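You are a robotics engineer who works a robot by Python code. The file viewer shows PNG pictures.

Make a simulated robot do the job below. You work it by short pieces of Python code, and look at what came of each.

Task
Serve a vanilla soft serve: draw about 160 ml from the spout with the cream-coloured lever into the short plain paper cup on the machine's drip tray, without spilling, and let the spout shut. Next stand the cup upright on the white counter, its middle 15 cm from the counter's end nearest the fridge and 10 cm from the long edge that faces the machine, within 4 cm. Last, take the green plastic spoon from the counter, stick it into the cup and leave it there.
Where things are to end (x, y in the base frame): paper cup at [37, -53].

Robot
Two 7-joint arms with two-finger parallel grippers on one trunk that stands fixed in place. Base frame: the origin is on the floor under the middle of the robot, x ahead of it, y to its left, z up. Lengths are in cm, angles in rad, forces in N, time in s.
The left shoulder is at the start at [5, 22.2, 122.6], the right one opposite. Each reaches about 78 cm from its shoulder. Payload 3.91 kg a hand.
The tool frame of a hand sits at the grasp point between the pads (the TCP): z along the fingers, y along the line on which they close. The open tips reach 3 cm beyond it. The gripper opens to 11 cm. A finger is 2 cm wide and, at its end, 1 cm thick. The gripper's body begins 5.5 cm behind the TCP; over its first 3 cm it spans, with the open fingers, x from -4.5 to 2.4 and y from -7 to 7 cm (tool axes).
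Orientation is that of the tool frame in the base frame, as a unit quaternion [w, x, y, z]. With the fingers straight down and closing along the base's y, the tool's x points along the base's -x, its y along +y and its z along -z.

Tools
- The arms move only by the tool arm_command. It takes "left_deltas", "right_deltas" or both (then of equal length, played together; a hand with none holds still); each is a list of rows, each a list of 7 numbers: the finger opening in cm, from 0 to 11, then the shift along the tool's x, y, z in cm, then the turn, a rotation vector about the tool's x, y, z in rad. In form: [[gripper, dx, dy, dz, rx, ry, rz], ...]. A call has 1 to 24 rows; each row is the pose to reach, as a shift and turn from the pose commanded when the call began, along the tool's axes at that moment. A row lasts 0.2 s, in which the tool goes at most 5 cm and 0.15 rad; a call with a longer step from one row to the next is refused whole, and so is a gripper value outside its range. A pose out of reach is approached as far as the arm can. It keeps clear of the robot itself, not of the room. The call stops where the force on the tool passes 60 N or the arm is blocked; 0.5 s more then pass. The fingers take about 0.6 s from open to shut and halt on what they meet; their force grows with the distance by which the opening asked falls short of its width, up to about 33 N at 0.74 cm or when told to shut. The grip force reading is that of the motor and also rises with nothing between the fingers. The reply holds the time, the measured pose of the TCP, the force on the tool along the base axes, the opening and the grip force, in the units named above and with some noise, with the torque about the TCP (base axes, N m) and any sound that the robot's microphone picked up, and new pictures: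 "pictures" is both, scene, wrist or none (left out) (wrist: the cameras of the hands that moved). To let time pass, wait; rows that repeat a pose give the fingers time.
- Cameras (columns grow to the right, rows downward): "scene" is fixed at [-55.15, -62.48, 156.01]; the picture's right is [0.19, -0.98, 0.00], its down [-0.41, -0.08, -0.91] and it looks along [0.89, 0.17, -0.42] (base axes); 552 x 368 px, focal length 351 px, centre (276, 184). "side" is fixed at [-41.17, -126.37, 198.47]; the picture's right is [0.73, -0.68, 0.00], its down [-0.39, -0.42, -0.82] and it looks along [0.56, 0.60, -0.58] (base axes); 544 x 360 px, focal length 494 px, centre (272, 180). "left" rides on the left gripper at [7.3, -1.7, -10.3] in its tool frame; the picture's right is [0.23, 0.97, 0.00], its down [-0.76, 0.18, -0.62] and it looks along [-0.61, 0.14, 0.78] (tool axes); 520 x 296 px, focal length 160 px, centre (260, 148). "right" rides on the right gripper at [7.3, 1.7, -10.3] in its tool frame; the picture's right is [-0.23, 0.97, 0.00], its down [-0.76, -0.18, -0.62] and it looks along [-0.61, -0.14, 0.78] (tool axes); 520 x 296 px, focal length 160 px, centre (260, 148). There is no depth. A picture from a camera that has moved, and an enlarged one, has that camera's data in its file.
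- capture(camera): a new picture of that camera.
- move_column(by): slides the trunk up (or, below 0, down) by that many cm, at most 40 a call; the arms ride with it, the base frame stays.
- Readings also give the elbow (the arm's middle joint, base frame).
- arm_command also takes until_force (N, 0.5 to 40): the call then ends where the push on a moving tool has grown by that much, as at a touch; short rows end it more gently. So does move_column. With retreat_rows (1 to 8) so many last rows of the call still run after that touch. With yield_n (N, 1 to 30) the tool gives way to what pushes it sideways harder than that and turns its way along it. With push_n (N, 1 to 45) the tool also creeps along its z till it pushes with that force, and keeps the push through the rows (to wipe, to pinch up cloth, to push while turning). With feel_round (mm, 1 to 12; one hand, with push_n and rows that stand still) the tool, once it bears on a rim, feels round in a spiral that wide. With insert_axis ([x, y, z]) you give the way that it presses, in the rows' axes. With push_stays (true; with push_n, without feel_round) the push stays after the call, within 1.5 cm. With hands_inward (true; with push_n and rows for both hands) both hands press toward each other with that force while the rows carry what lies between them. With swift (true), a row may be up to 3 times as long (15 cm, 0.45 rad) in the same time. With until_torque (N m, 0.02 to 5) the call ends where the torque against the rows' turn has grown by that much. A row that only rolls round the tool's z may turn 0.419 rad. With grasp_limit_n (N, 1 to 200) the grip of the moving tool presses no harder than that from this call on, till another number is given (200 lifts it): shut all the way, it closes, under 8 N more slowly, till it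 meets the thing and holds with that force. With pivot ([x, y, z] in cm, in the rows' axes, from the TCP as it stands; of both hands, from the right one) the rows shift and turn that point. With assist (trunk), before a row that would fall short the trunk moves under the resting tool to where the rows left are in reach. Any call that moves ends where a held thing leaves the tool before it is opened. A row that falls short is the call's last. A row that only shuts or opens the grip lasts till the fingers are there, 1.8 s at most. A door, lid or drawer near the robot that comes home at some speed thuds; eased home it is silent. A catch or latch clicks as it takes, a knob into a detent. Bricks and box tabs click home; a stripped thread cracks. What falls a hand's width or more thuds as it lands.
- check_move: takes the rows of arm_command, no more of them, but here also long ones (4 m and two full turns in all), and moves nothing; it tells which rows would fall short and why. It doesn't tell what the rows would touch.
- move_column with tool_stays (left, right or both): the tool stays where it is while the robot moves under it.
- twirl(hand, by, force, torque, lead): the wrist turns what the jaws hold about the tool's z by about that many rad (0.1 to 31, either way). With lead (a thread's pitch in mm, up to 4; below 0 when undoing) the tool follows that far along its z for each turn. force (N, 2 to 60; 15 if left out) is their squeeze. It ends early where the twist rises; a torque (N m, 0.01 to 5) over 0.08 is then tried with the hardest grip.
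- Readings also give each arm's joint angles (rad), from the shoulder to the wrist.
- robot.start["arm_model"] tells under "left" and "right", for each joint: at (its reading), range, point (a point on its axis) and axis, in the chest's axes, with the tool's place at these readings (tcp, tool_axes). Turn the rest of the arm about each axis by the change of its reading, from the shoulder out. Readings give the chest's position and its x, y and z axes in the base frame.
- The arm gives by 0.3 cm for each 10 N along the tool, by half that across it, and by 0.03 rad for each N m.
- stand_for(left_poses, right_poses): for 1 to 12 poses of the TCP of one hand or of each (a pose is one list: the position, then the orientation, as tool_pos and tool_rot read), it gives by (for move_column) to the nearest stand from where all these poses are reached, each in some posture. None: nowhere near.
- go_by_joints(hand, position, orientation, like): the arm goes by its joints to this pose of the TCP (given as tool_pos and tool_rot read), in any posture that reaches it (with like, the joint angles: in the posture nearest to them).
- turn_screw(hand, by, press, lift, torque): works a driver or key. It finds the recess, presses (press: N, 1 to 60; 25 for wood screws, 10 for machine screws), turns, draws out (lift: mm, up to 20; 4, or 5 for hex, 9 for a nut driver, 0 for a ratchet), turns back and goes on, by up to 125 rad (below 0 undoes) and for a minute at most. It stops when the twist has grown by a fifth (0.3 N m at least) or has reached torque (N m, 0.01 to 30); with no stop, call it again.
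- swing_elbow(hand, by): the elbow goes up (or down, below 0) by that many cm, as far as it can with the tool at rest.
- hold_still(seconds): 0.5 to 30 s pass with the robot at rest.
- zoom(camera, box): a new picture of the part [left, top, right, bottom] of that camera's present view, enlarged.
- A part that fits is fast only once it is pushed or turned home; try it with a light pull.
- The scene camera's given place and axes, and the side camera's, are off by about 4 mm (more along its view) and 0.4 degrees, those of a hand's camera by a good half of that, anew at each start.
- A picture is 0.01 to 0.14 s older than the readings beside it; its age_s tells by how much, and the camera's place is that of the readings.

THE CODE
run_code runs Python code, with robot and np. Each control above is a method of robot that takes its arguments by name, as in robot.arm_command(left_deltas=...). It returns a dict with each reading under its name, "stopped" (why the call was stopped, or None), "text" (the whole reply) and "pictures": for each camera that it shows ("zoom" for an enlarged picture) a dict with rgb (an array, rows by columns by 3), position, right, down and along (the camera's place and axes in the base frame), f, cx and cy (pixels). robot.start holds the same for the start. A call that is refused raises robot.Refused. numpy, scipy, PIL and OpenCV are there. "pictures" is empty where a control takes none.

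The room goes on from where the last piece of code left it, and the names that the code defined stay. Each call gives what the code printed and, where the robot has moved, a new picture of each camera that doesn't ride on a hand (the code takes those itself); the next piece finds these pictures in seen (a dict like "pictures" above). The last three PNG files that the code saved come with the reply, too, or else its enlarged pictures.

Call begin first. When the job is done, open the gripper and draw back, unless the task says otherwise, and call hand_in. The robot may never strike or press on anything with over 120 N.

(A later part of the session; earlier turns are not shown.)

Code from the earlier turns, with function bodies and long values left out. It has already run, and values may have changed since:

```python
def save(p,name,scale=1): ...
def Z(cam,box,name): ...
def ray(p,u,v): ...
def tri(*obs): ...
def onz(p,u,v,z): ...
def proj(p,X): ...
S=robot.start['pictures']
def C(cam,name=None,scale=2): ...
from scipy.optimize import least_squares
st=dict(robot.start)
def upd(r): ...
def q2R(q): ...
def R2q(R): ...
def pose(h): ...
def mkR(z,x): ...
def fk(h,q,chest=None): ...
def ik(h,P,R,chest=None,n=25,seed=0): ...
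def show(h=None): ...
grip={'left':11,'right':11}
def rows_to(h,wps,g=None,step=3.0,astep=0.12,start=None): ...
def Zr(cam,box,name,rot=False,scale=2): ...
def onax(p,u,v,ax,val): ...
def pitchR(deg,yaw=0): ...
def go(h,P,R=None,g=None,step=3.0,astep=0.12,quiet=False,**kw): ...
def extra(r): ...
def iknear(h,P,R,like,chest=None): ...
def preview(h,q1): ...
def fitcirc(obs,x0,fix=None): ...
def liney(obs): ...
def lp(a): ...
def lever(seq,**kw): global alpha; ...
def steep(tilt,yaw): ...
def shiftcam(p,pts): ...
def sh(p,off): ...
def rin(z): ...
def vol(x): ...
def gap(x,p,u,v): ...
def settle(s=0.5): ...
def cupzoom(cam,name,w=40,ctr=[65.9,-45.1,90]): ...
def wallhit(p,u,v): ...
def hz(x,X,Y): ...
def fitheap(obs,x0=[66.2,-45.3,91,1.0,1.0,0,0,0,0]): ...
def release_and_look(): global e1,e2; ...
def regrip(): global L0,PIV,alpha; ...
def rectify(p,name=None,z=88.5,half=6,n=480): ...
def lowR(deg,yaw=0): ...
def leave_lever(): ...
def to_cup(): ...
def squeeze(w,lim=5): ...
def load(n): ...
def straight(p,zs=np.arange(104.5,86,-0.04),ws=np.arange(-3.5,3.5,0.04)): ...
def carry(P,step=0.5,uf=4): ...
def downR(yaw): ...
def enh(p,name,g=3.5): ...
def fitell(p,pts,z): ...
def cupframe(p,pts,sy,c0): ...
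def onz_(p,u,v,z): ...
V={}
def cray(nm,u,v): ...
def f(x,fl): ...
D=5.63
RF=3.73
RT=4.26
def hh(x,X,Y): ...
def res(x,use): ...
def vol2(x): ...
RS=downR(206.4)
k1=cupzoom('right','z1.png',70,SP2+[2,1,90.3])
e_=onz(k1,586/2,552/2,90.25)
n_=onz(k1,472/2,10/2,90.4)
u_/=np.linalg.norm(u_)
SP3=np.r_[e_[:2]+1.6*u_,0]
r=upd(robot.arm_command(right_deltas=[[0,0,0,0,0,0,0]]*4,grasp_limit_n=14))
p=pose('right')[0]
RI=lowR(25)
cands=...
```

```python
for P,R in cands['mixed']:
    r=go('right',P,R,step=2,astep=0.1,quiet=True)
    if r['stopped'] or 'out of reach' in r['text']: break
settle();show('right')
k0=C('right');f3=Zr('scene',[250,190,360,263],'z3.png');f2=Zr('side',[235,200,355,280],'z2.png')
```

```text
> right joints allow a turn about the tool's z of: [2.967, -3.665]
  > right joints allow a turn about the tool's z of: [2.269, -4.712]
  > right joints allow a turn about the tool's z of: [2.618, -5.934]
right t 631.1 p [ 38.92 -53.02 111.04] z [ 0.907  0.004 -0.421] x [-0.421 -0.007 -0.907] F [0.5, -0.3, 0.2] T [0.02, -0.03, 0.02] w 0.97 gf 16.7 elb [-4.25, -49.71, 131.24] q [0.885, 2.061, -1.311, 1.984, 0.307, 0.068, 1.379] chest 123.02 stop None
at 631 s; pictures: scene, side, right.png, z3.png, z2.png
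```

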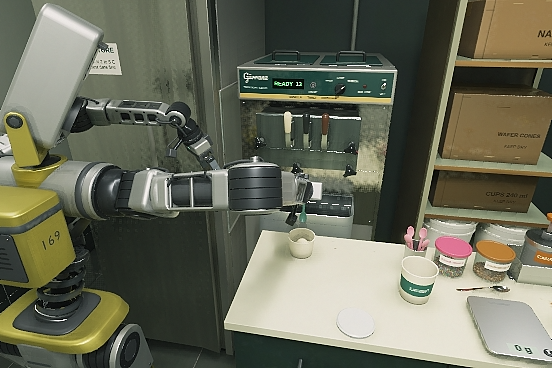

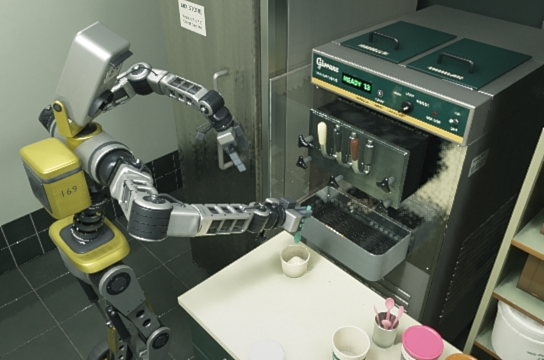

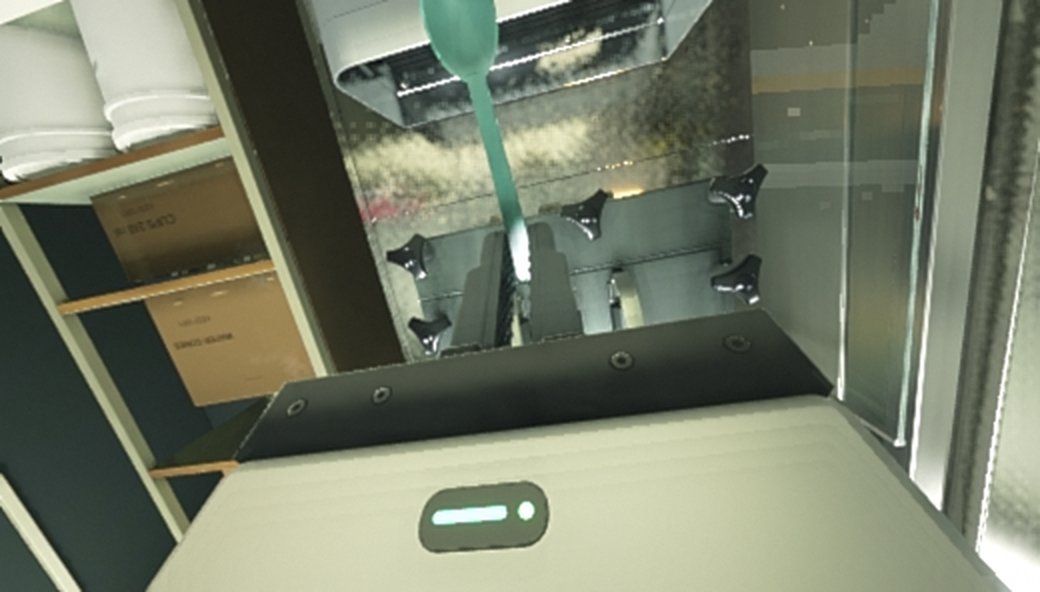

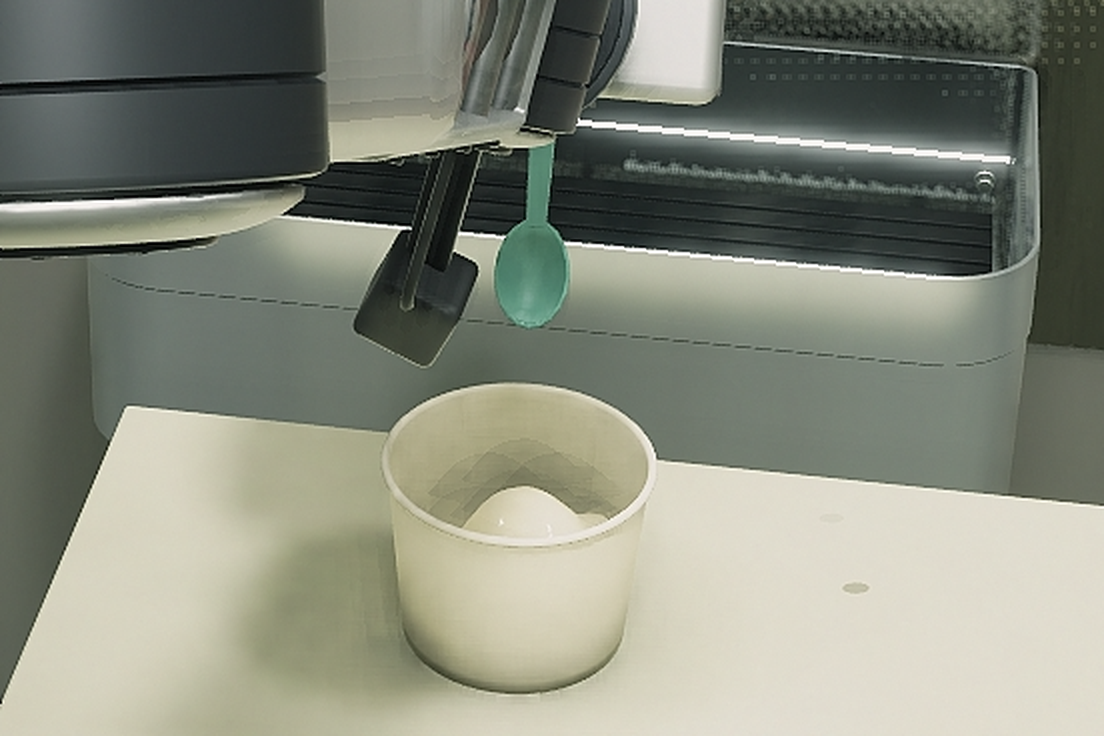

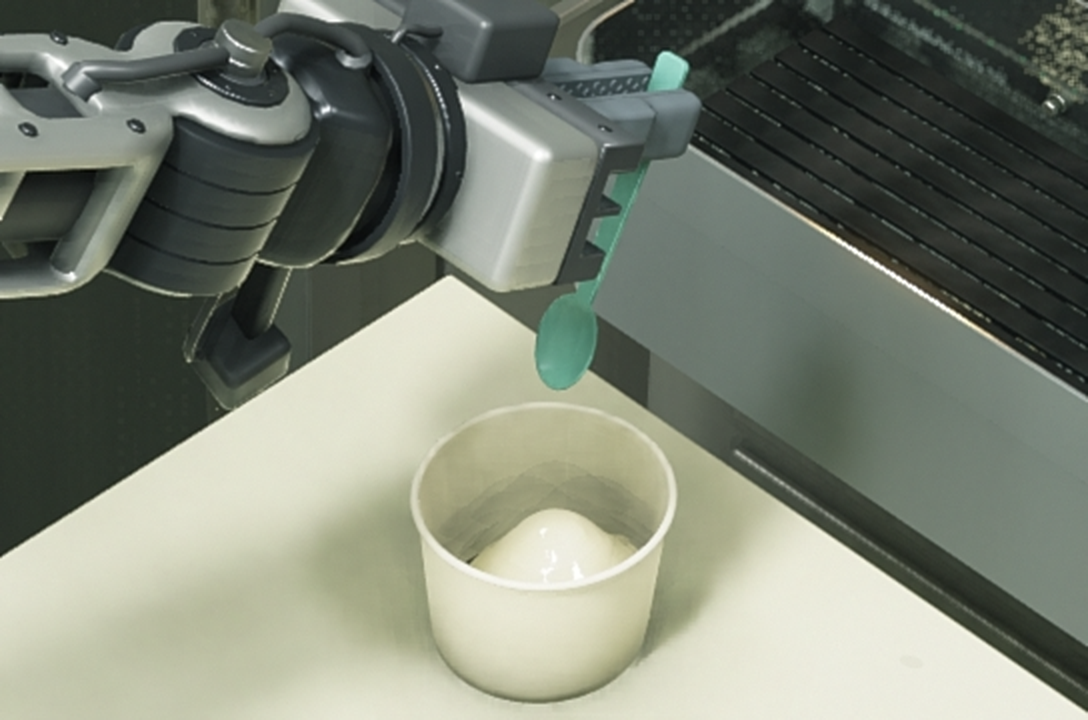

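```python
tip,e=tri((f3,530/2,328/2),(f2,560/2,390/2));rc,e2_=tri((f3,519/2,463/2),(f2,545/2,496/2));print(tip,e,rc,e2_)
tip=tip+(np.array([37.13,-53.0,96.0])-rc);p,R=pose('right');TIP=R.T@(tip-p);print('tip',tip,'in tool',TIP)
ax=RI[:,0];END=np.array([36.4,-53.05,90.37])
def tip_to(h,step=0.4,uf=3):
    T_=END+ax*(h/ax[2]);r=go('right',T_-RI@TIP,RI,step=step,until_force=uf,quiet=True);return r
tip_to(8,1.0);settle();show('right')
for h in (5.0,3.8,3.0):
    r=tip_to(h);stp=r['stopped'];r=settle(15);p,R=pose('right');print(h,'tip',(p+R@TIP).round(2),r['right_mean force'],stp)
    if stp: break
k0=C('right');f2=Zr('side',[245,215,345,282],'z2.png')
```

```text
[ 37.01 -53.05 100.49] [0.34, 0.34] [ 36.68 -52.89  95.86] [0.32, 0.32]
tip [ 37.46 -53.16 100.63] in tool [10.05736173 -0.0853506   3.05965527]
  > right joints allow a turn about the tool's z of: [4.189, -6.109]
right t 633.5 p [ 41.61 -52.91 108.88] z [ 0.907 -0.    -0.421] x [-0.421  0.004 -0.907] F [0.1, 0.5, -0.4] T [-0.02, 0.03, -0.01] w 0.97 gf 17.3 elb [-1.61, -50.64, 128.93] q [0.899, 1.943, -1.323, 1.92, 0.304, 0.014, 1.361] chest 123.02 stop None
  > right joints allow a turn about the tool's z of: [2.967, -6.283]
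5.0 tip [ 38.8  -53.16  95.34] [0.02, -0.01, -0.01] None
  > right joints allow a turn about the tool's z of: [2.967, -5.934]
3.8 tip [ 38.15 -52.96  94.06] [-0.05, 0.01, 0.02] None
  > right joints allow a turn about the tool's z of: [4.363, -5.934]
3.0 tip [ 37.64 -53.17  93.34] [0.03, 0.0, 0.0] None
at 683 s; pictures: scene, side, right.png, z2.png
```

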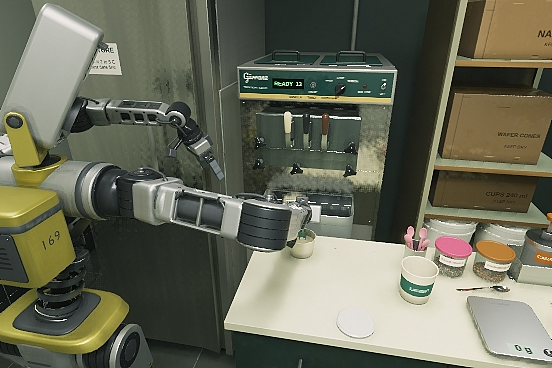

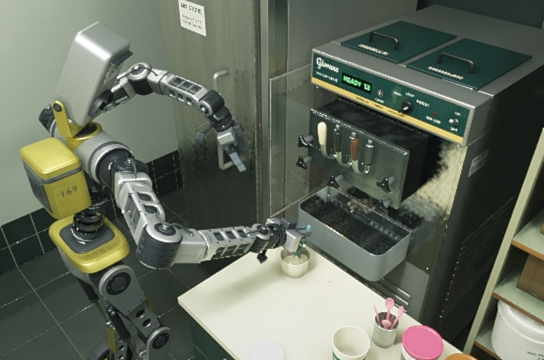

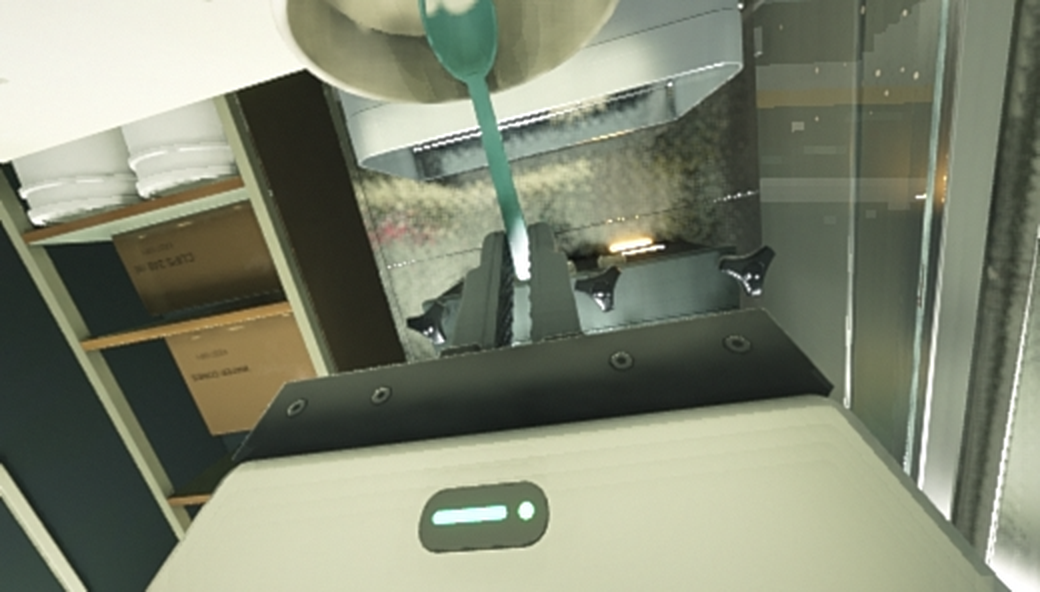

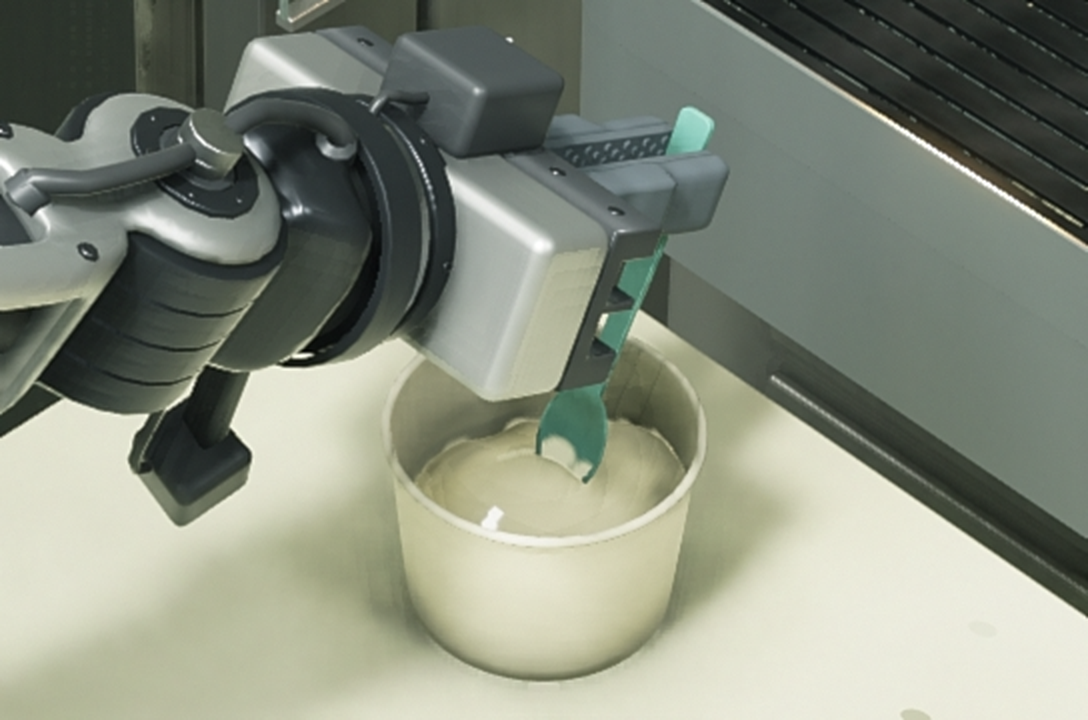

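```python
u,v=proj(S['side'],[37,-53,94.5]);m1=Zr('side',[u-30,v-20,u+30,v+20],'z1.png')
m2=cupzoom('left','z2.png',40,[37,-53,94.5]);l0=robot.capture(camera='left')['pictures']['left'];print(proj(l0,[37,-53,94.5]))
m3=Zr('right',[130,0,320,108],'z3.png')
```

```text
(np.float64(131.0), np.float64(71.9))
at 683 s; pictures: z1.png, z2.png, z3.png
```

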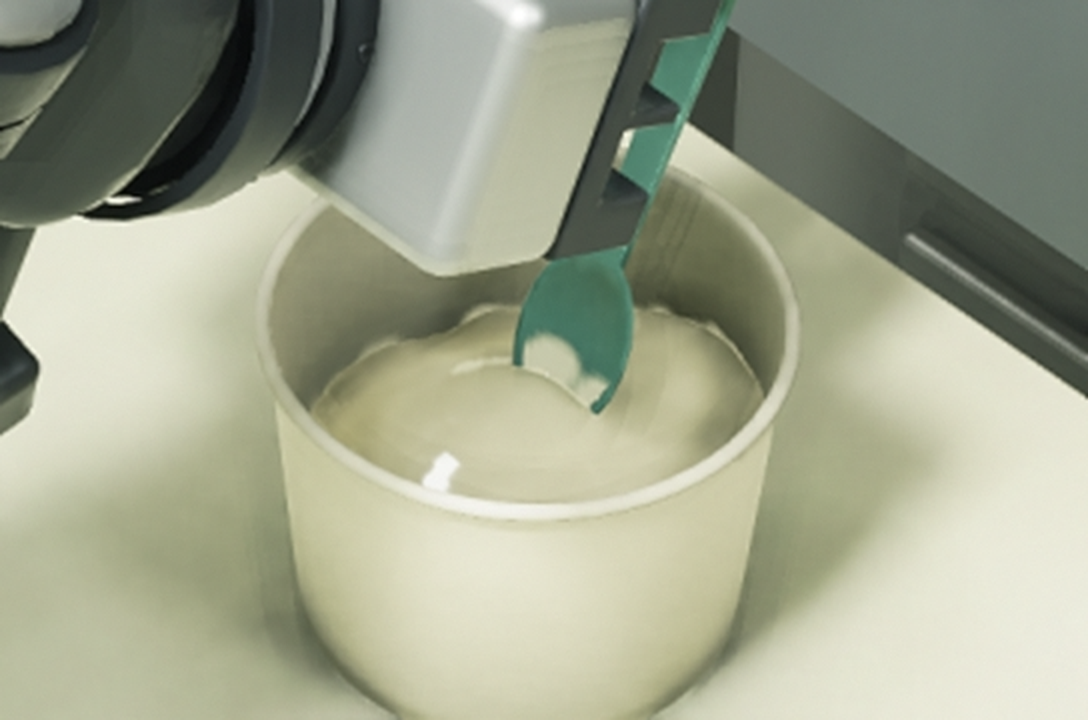

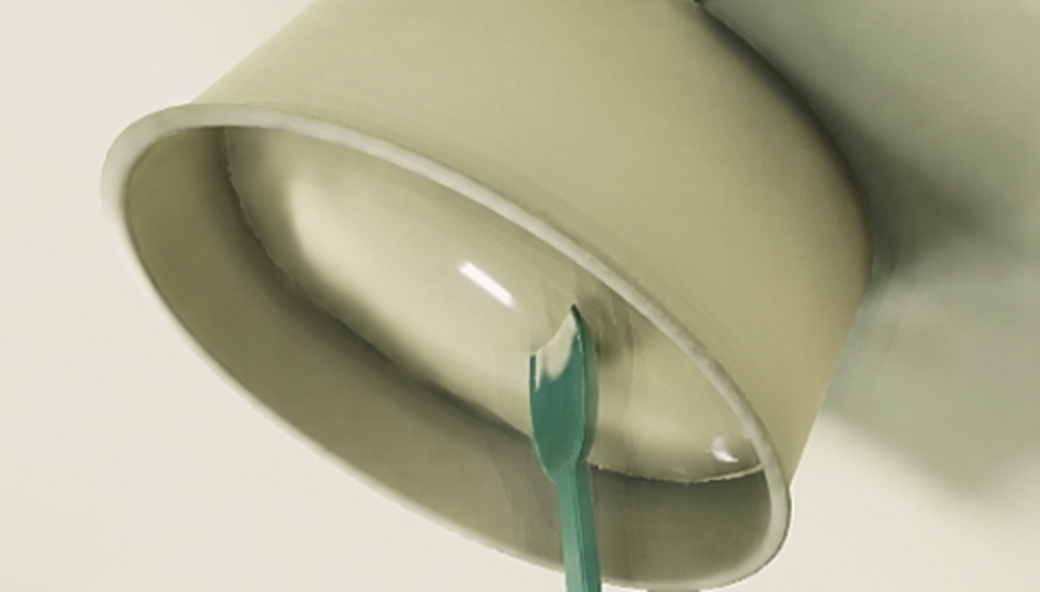

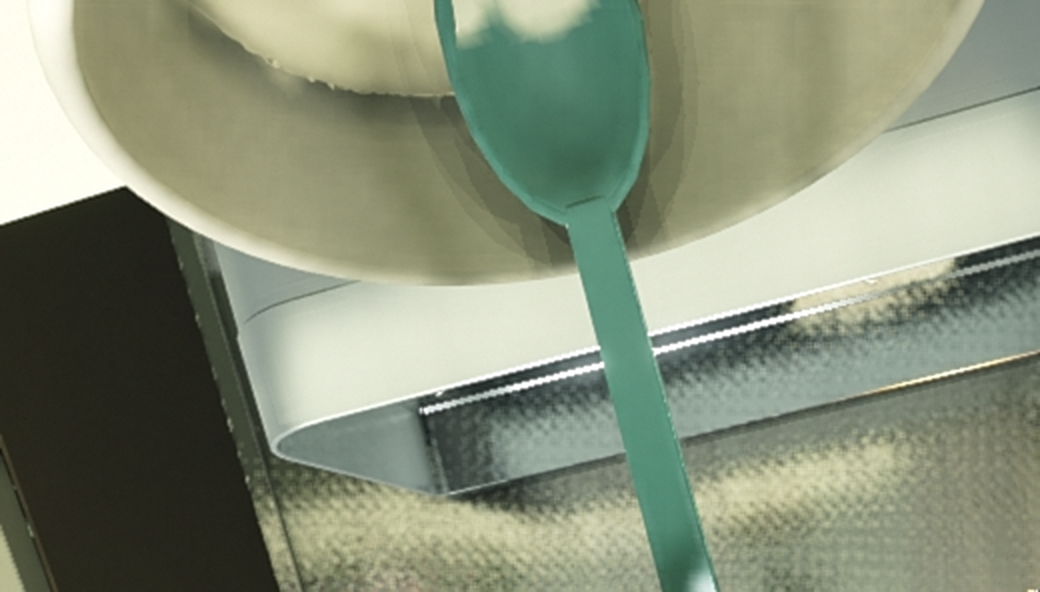

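```python
def frame_fixz(p,pts,z=96.0):
    Q=np.array([onz_(p,u/2,v/2,z) for u,v in pts])
    s=least_squares(lambda x:(np.hypot((Q[:,0]-x[0])/x[2],(Q[:,1]-x[1])/x[3])-1)*4.4,[37,-53,4.4,4.4]);return s.x.round(2)
rm1=[(256,320),(280,235),(315,200),(670,162),(750,215),(801,320),(775,420),(680,492),(540,521),(420,503),(310,440),(268,380)]
rm2=[(101,185),(130,125),(200,103),(330,120),(480,182),(620,265),(730,380),(790,490),(780,560),(700,590),(540,562),(400,500),(250,395),(150,290)]
print(frame_fixz(m1,rm1),frame_fixz(m2,rm2))
for nm,p,pts in (('m1',m1,rm1),('m2',m2,rm2)):
    x=frame_fixz(p,pts);V[nm]=(p,np.array([x[0],x[1],96.0]),x[3]/x[2])
def wallh(nm,u,v):
    o,d=cray(nm,u,v);zz=np.arange(0,-D,-0.01);P=o+d*((zz-o[2])/d[2])[:,None];m=np.hypot(P[:,0],P[:,1])<RF+(zz+D)*(RT-RF)/D
    if not m.any(): return None
    X=P[m][-1];return int(np.degrees(np.arctan2(X[1],X[0]))),round(float(X[2]+D),2)
print([wallh('m1',*q) for q in [(315,402),(350,365),(390,340),(450,328),(490,305),(650,307),(710,323),(745,365),(763,395)]])
print([wallh('m2',*q) for q in [(228,160),(245,215),(290,280),(350,330),(430,385),(510,425),(600,466),(690,483),(755,470)]])
for h in (2.6,2.8,3.0,3.2,3.4,3.6):
    r_=RF+h*(RT-RF)/D;print(h,round(np.pi*h*(RF*RF+RF*r_+r_*r_)/3))
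```

```text
[ 36.33 -53.25   4.54   4.5 ] [ 37.12 -53.41   4.56   4.51]
[(108, 2.01), (93, 2.05), (80, 2.07), (63, 1.9), (53, 2.27), (12, 2.8), (-5, 3.24), (-21, 3.19), (-33, 3.33)]
[(-152, 3.54), (-139, 3.71), (-123, 3.79), (-108, 3.68), (-91, 3.61), (-74, 3.5), (-54, 3.57), (-33, 3.52), (-15, 3.29)]
2.6 121
2.8 131
3.0 141
3.2 151
3.4 162
3.6 172
at 683 s; pictures: none, as the robot has not moved
```

```python
for h in (2.0,1.2,0.7,0.45,0.25):
    r=tip_to(h,0.25);stp=r['stopped'];r=settle(4);p,R=pose('right');print(h,'tip',(p+R@TIP).round(2),r['right_mean force'],stp)
    if stp or r['right_mean force'][2]>0.5: break
k0=C('right');f2=Zr('side',[245,215,345,282],'z2.png');m2=cupzoom('left','z1.png',55,[38,-53,96])
```

```text
> right joints allow a turn about the tool's z of: [4.363, -6.283]
2.0 tip [ 37.52 -53.09  92.4 ] [0.08, 0.1, -0.01] None
  > right joints allow a turn about the tool's z of: [2.967, -5.76]
1.2 tip [ 36.91 -53.09  91.62] [0.01, -0.04, 0.06] None
  > right joints allow a turn about the tool's z of: [2.967, -5.76]
0.7 tip [ 36.93 -52.97  91.09] [0.05, 0.16, -0.08] None
  > right joints allow a turn about the tool's z of: [2.967, -5.76]
0.45 tip [ 36.49 -53.16  90.77] [0.04, 0.07, -0.05] None
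  > right joints allow a turn about the tool's z of: [2.967, -5.76]
0.25 tip [ 36.44 -52.91  90.58] [-0.05, 0.0, -0.01] None
at 709 s; pictures: scene, side, right.png, z2.png, z1.png
```

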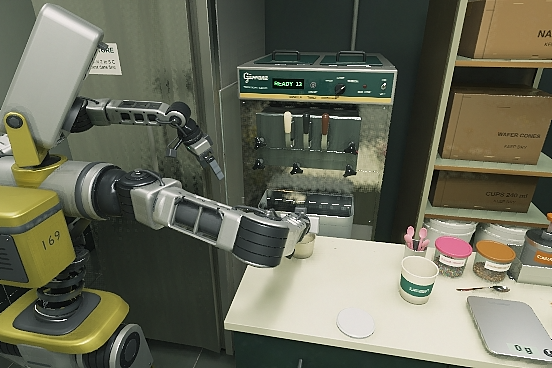

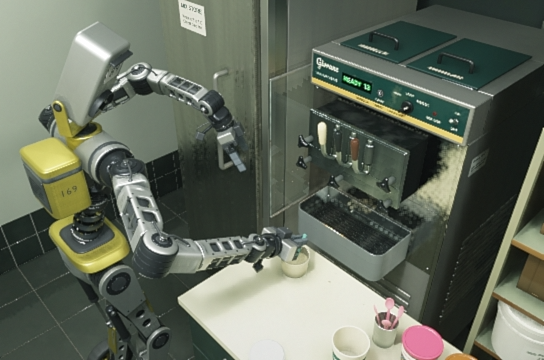

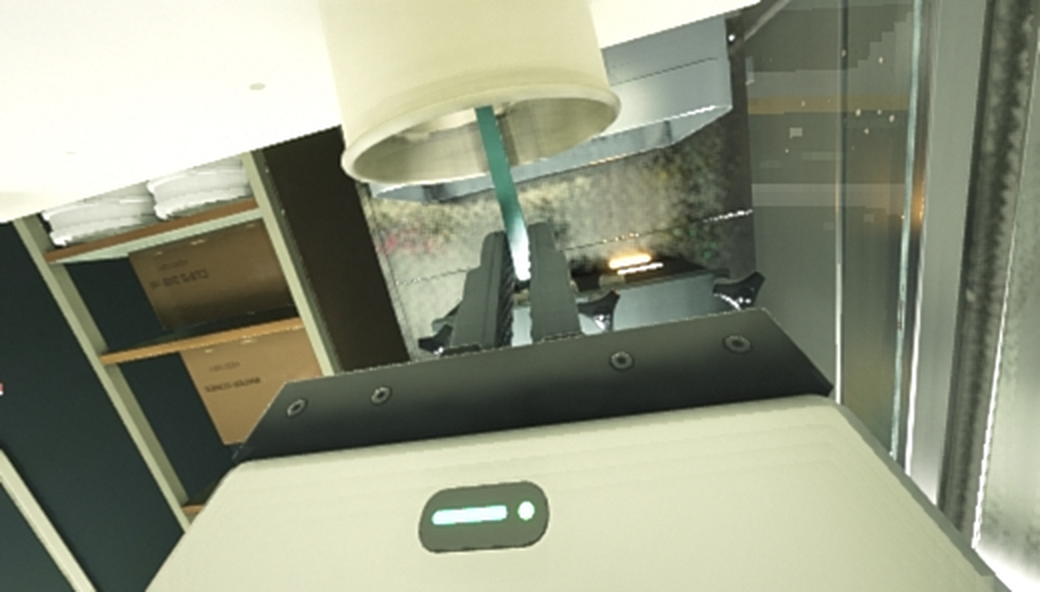

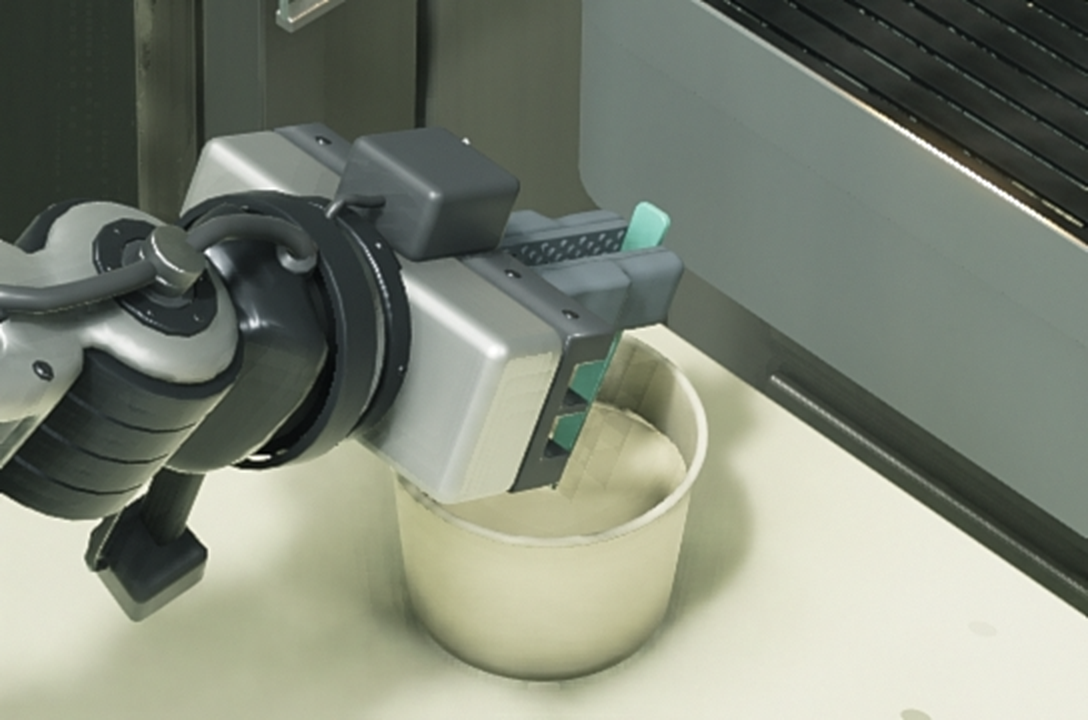

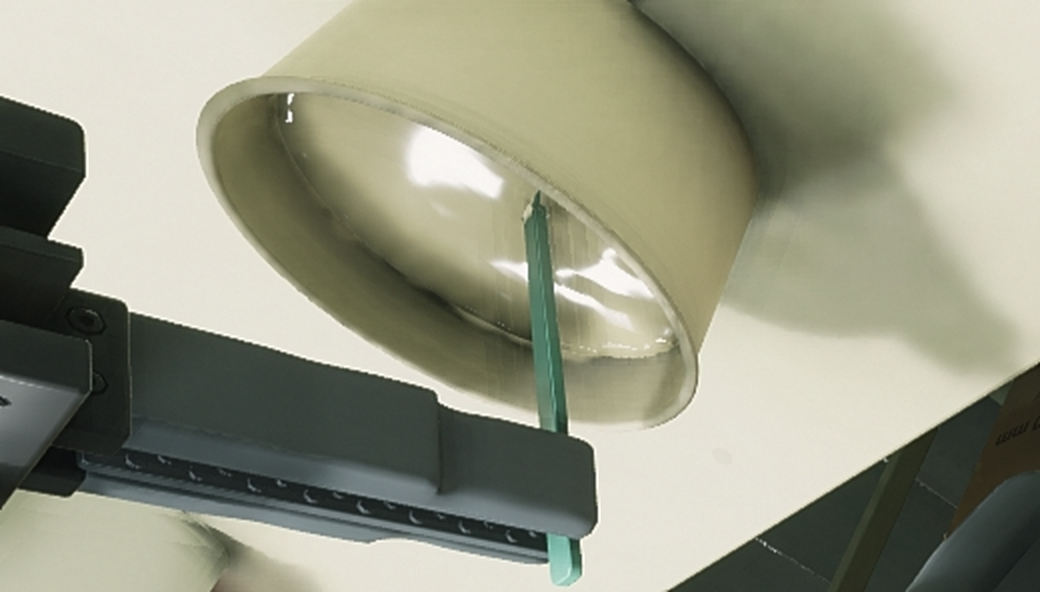

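```python
r=upd(robot.arm_command(right_deltas=[[w,0,0,0,0,0,0] for w in (1.4,1.4,1.9,2.5,3.2,4,4)]));grip['right']=4;extra(r)
r=settle(2);extra(r)
m2=cupzoom('left','z1.png',55,[38,-53,96])
p=pose('right')[0]
go('right',p-5*RI[:,2],RI,step=0.6,quiet=True);go('right',p-7*RI[:,2]+[0,0,9],RI,step=1.5,g=8,quiet=True);r=settle(3);extra(r);show('right')
f2=Zr('side',[245,215,345,282],'z2.png');f3=Zr('scene',[260,205,350,265],'z3.png')
```

```text
> right joints allow a turn about the tool's z of: [2.967, -5.76]
  > right joints allow a turn about the tool's z of: [2.793, -5.585]
  > right joints allow a turn about the tool's z of: [2.443, -5.76]
right t 722.3 p [ 31.83 -53.02 112.95] z [ 0.906 -0.005 -0.424] x [-0.424 -0.003 -0.906] F [-0.8, 0.4, -0.2] T [0.02, -0.01, 0.03] w 8.03 gf 0.1 elb [-10.45, -45.46, 133.2] q [0.993, 2.313, -1.438, 2.117, 0.237, 0.19, 1.424] chest 122.9 stop None
at 722 s; pictures: scene, side, z1.png, z2.png, z3.png
```

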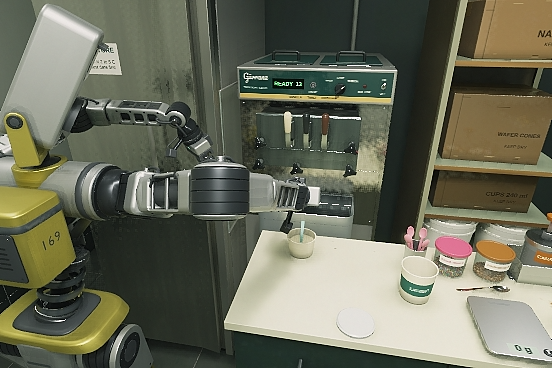

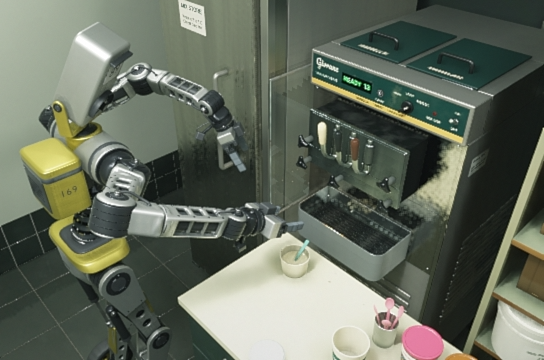

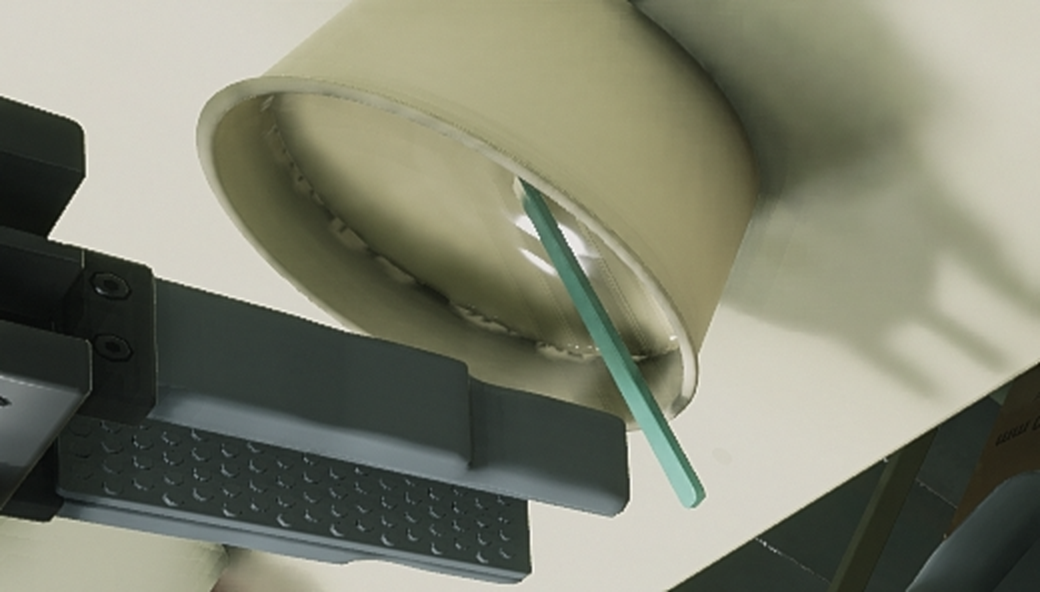

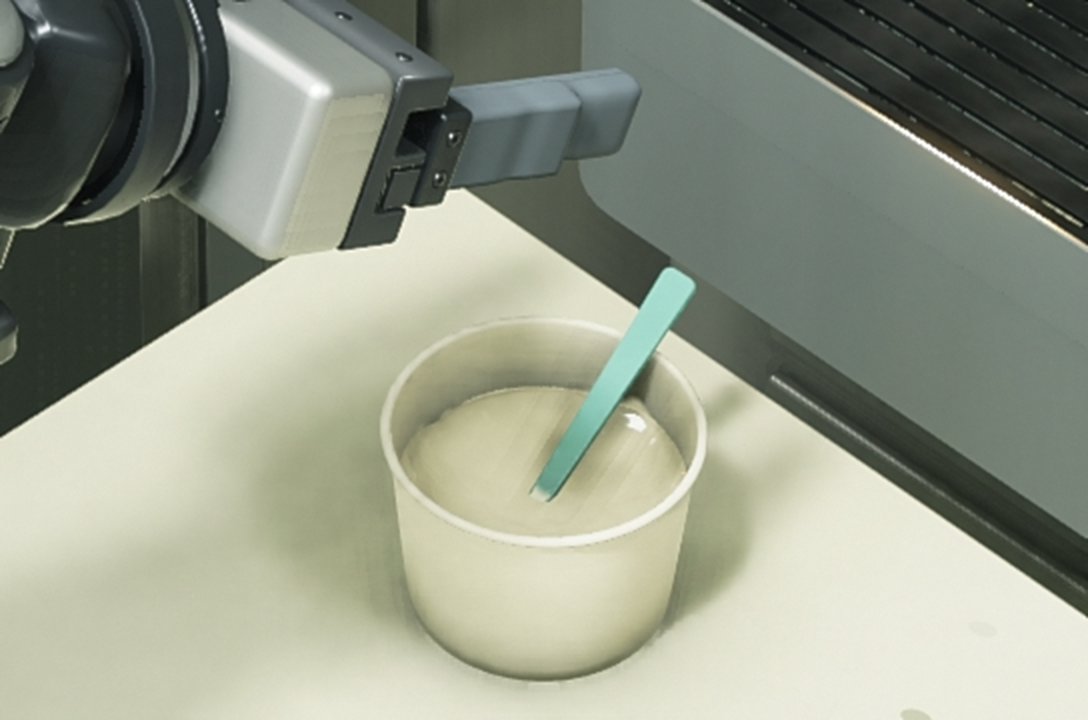

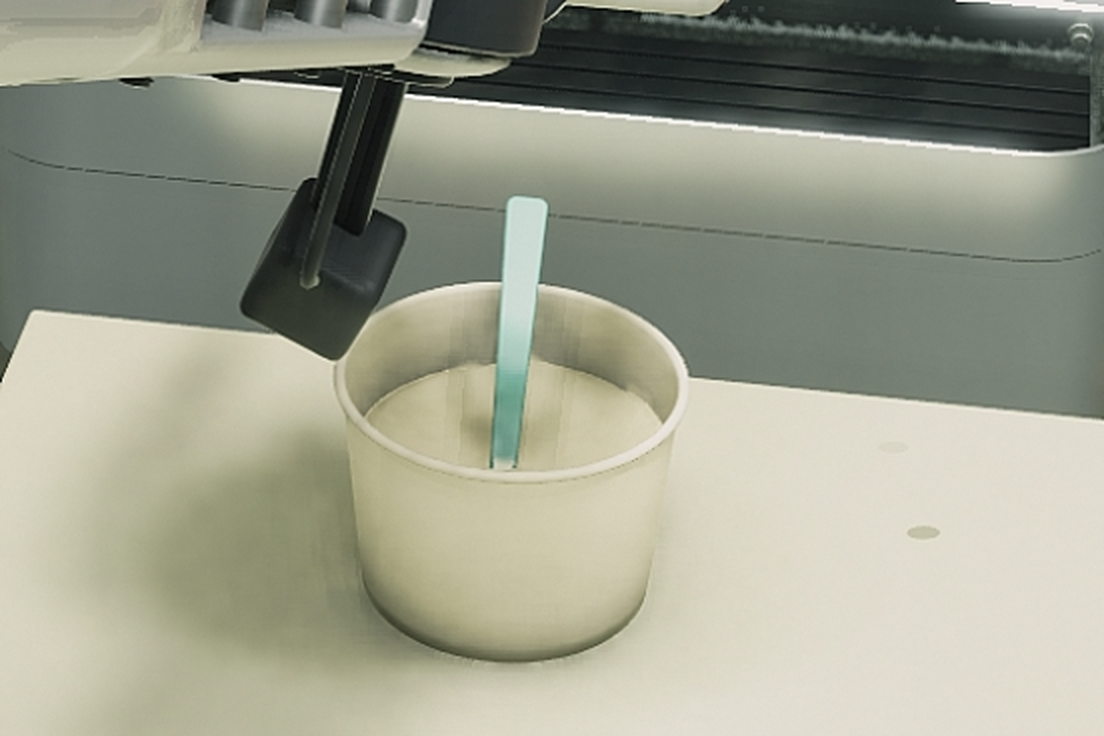

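```python
rs=[(379,425),(410,360),(470,326),(540,316),(610,328),(680,368),(707,430),(685,495),(620,538),(550,547),(470,530),(405,485)]
rc_=[(333,372),(380,308),(440,286),(580,291),(650,322),(689,383),(665,438),(600,473),(510,484),(420,466),(360,428)]
for nm,p,pts in (('f2',f2,rs),('f3',f3,rc_)):
    x=frame_fixz(p,pts);print(x);V[nm]=(p,np.array([x[0],x[1],96.0]),1.0)
print([wallh('f2',*q) for q in [(405,448),(440,413),(480,394),(530,386),(575,389),(645,408),(675,445)]])
print([wallh('f3',*q) for q in [(372,410),(400,385),(450,368),(560,365),(610,383),(650,408)]])
go('right',[31,-55,118],lowR(40),g=11,step=1.5,quiet=True)
go('left',[38,-14,124],steep(18,-30),step=2,quiet=True)
r=settle(10);extra(r);show()
f2b=Zr('side',[245,215,345,282],'z2.png');z_=Zr('side',[285,100,425,270],'z1.png')
```

```text
[ 36.33 -53.25   4.48   4.55]
[ 37.04 -52.66   4.68   4.5 ]
[(115, 3.47), (90, 3.39), (70, 3.39), (49, 3.39), (31, 3.4), (0, 3.73), (-20, 3.52)]
[(68, 3.23), (51, 3.41), (29, 3.44), (-12, 3.6), (-33, 3.59), (-56, 3.69)]
  > right joints allow a turn about the tool's z of: [1.396, -5.934]
  > left joints allow a turn about the tool's z of: [0.873, -5.76]
left t 735.4 p [ 38.16 -14.18 124.09] z [ 0.269 -0.155 -0.951] x [-0.822  0.478 -0.311] F [-0.7, 0.3, 0.3] T [0.01, -0.06, 0.0] w 11.03 gf 0.0 elb [29.48, 17.39, 138.71] q [2.147, -0.096, -1.543, 1.389, -1.267, 1.466, -2.149] chest 122.9 stop None
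right t 735.4 p [ 30.93 -55.01 118.1 ] z [ 0.768  0.009 -0.641] x [-0.641 -0.    -0.768] F [0.5, 0.1, 0.5] T [0.01, -0.06, 0.01] w 11.0 gf 0.0 elb [-4.5, -41.04, 144.21] q [0.459, 2.525, -1.094, 1.974, 0.272, 0.471, 1.712] chest 122.9 stop None
at 735 s; pictures: scene, side, z2.png, z1.png
```

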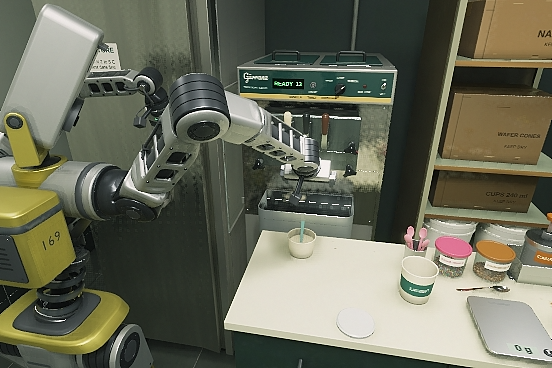

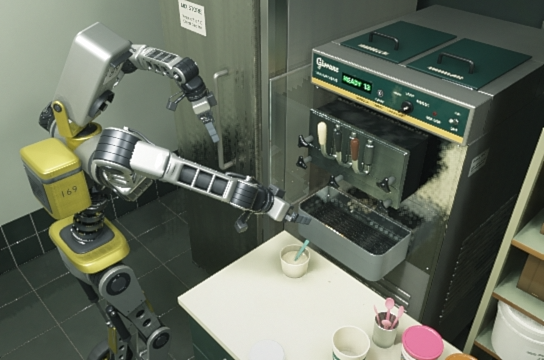

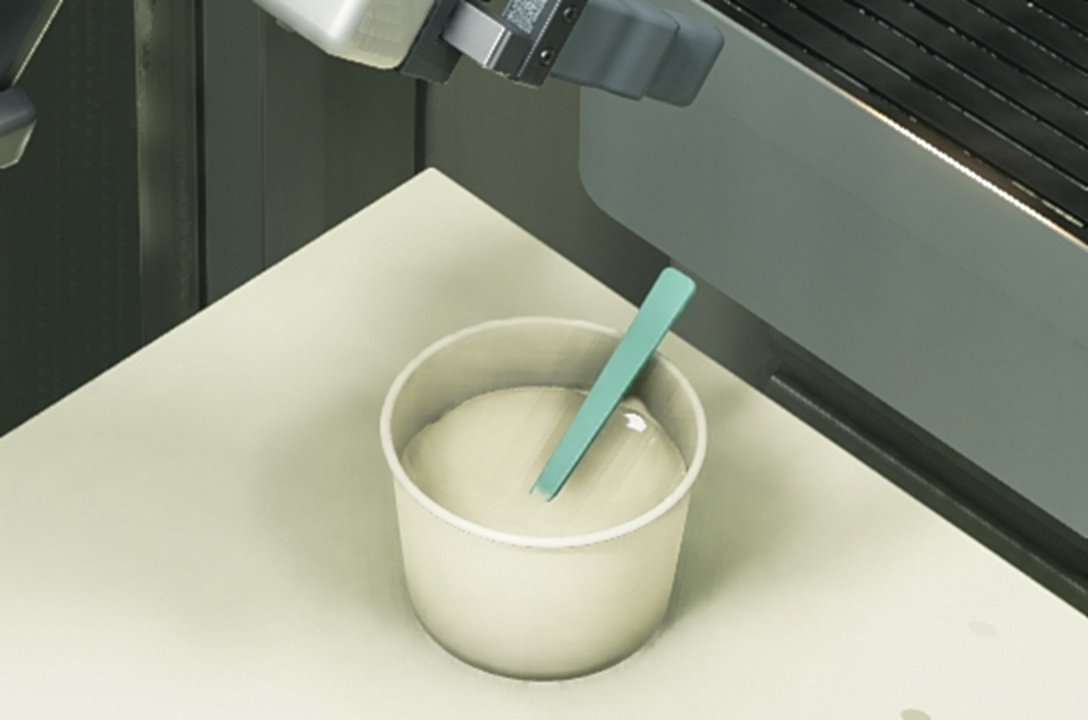

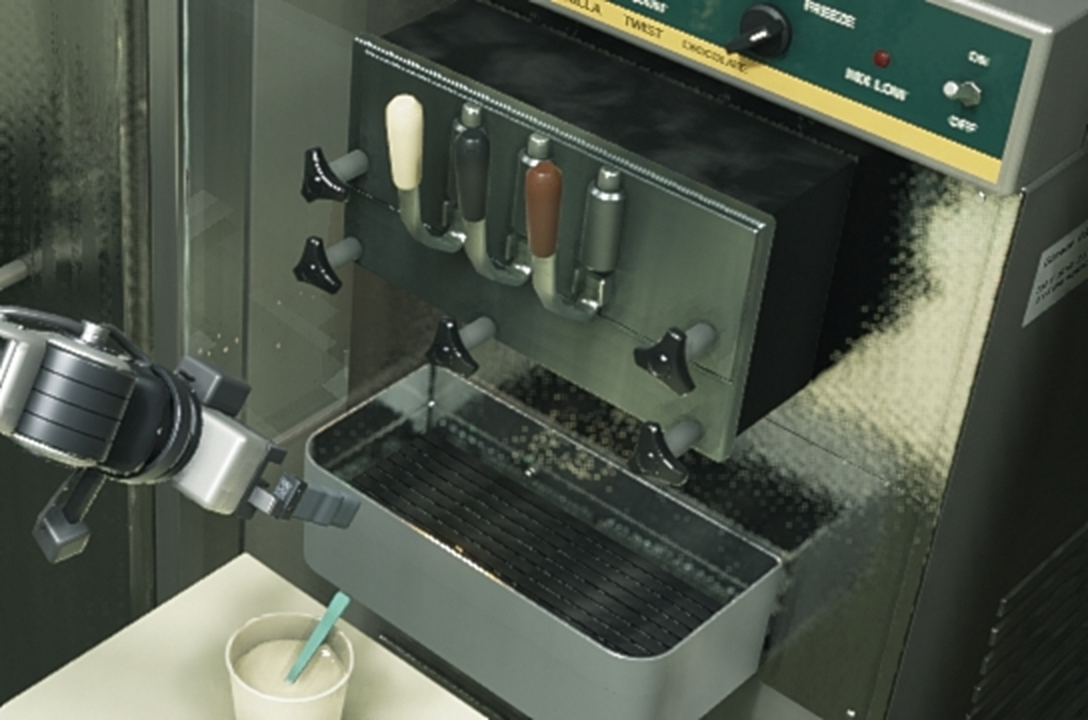

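Request:
hand_in()

```text
Handed in.
```

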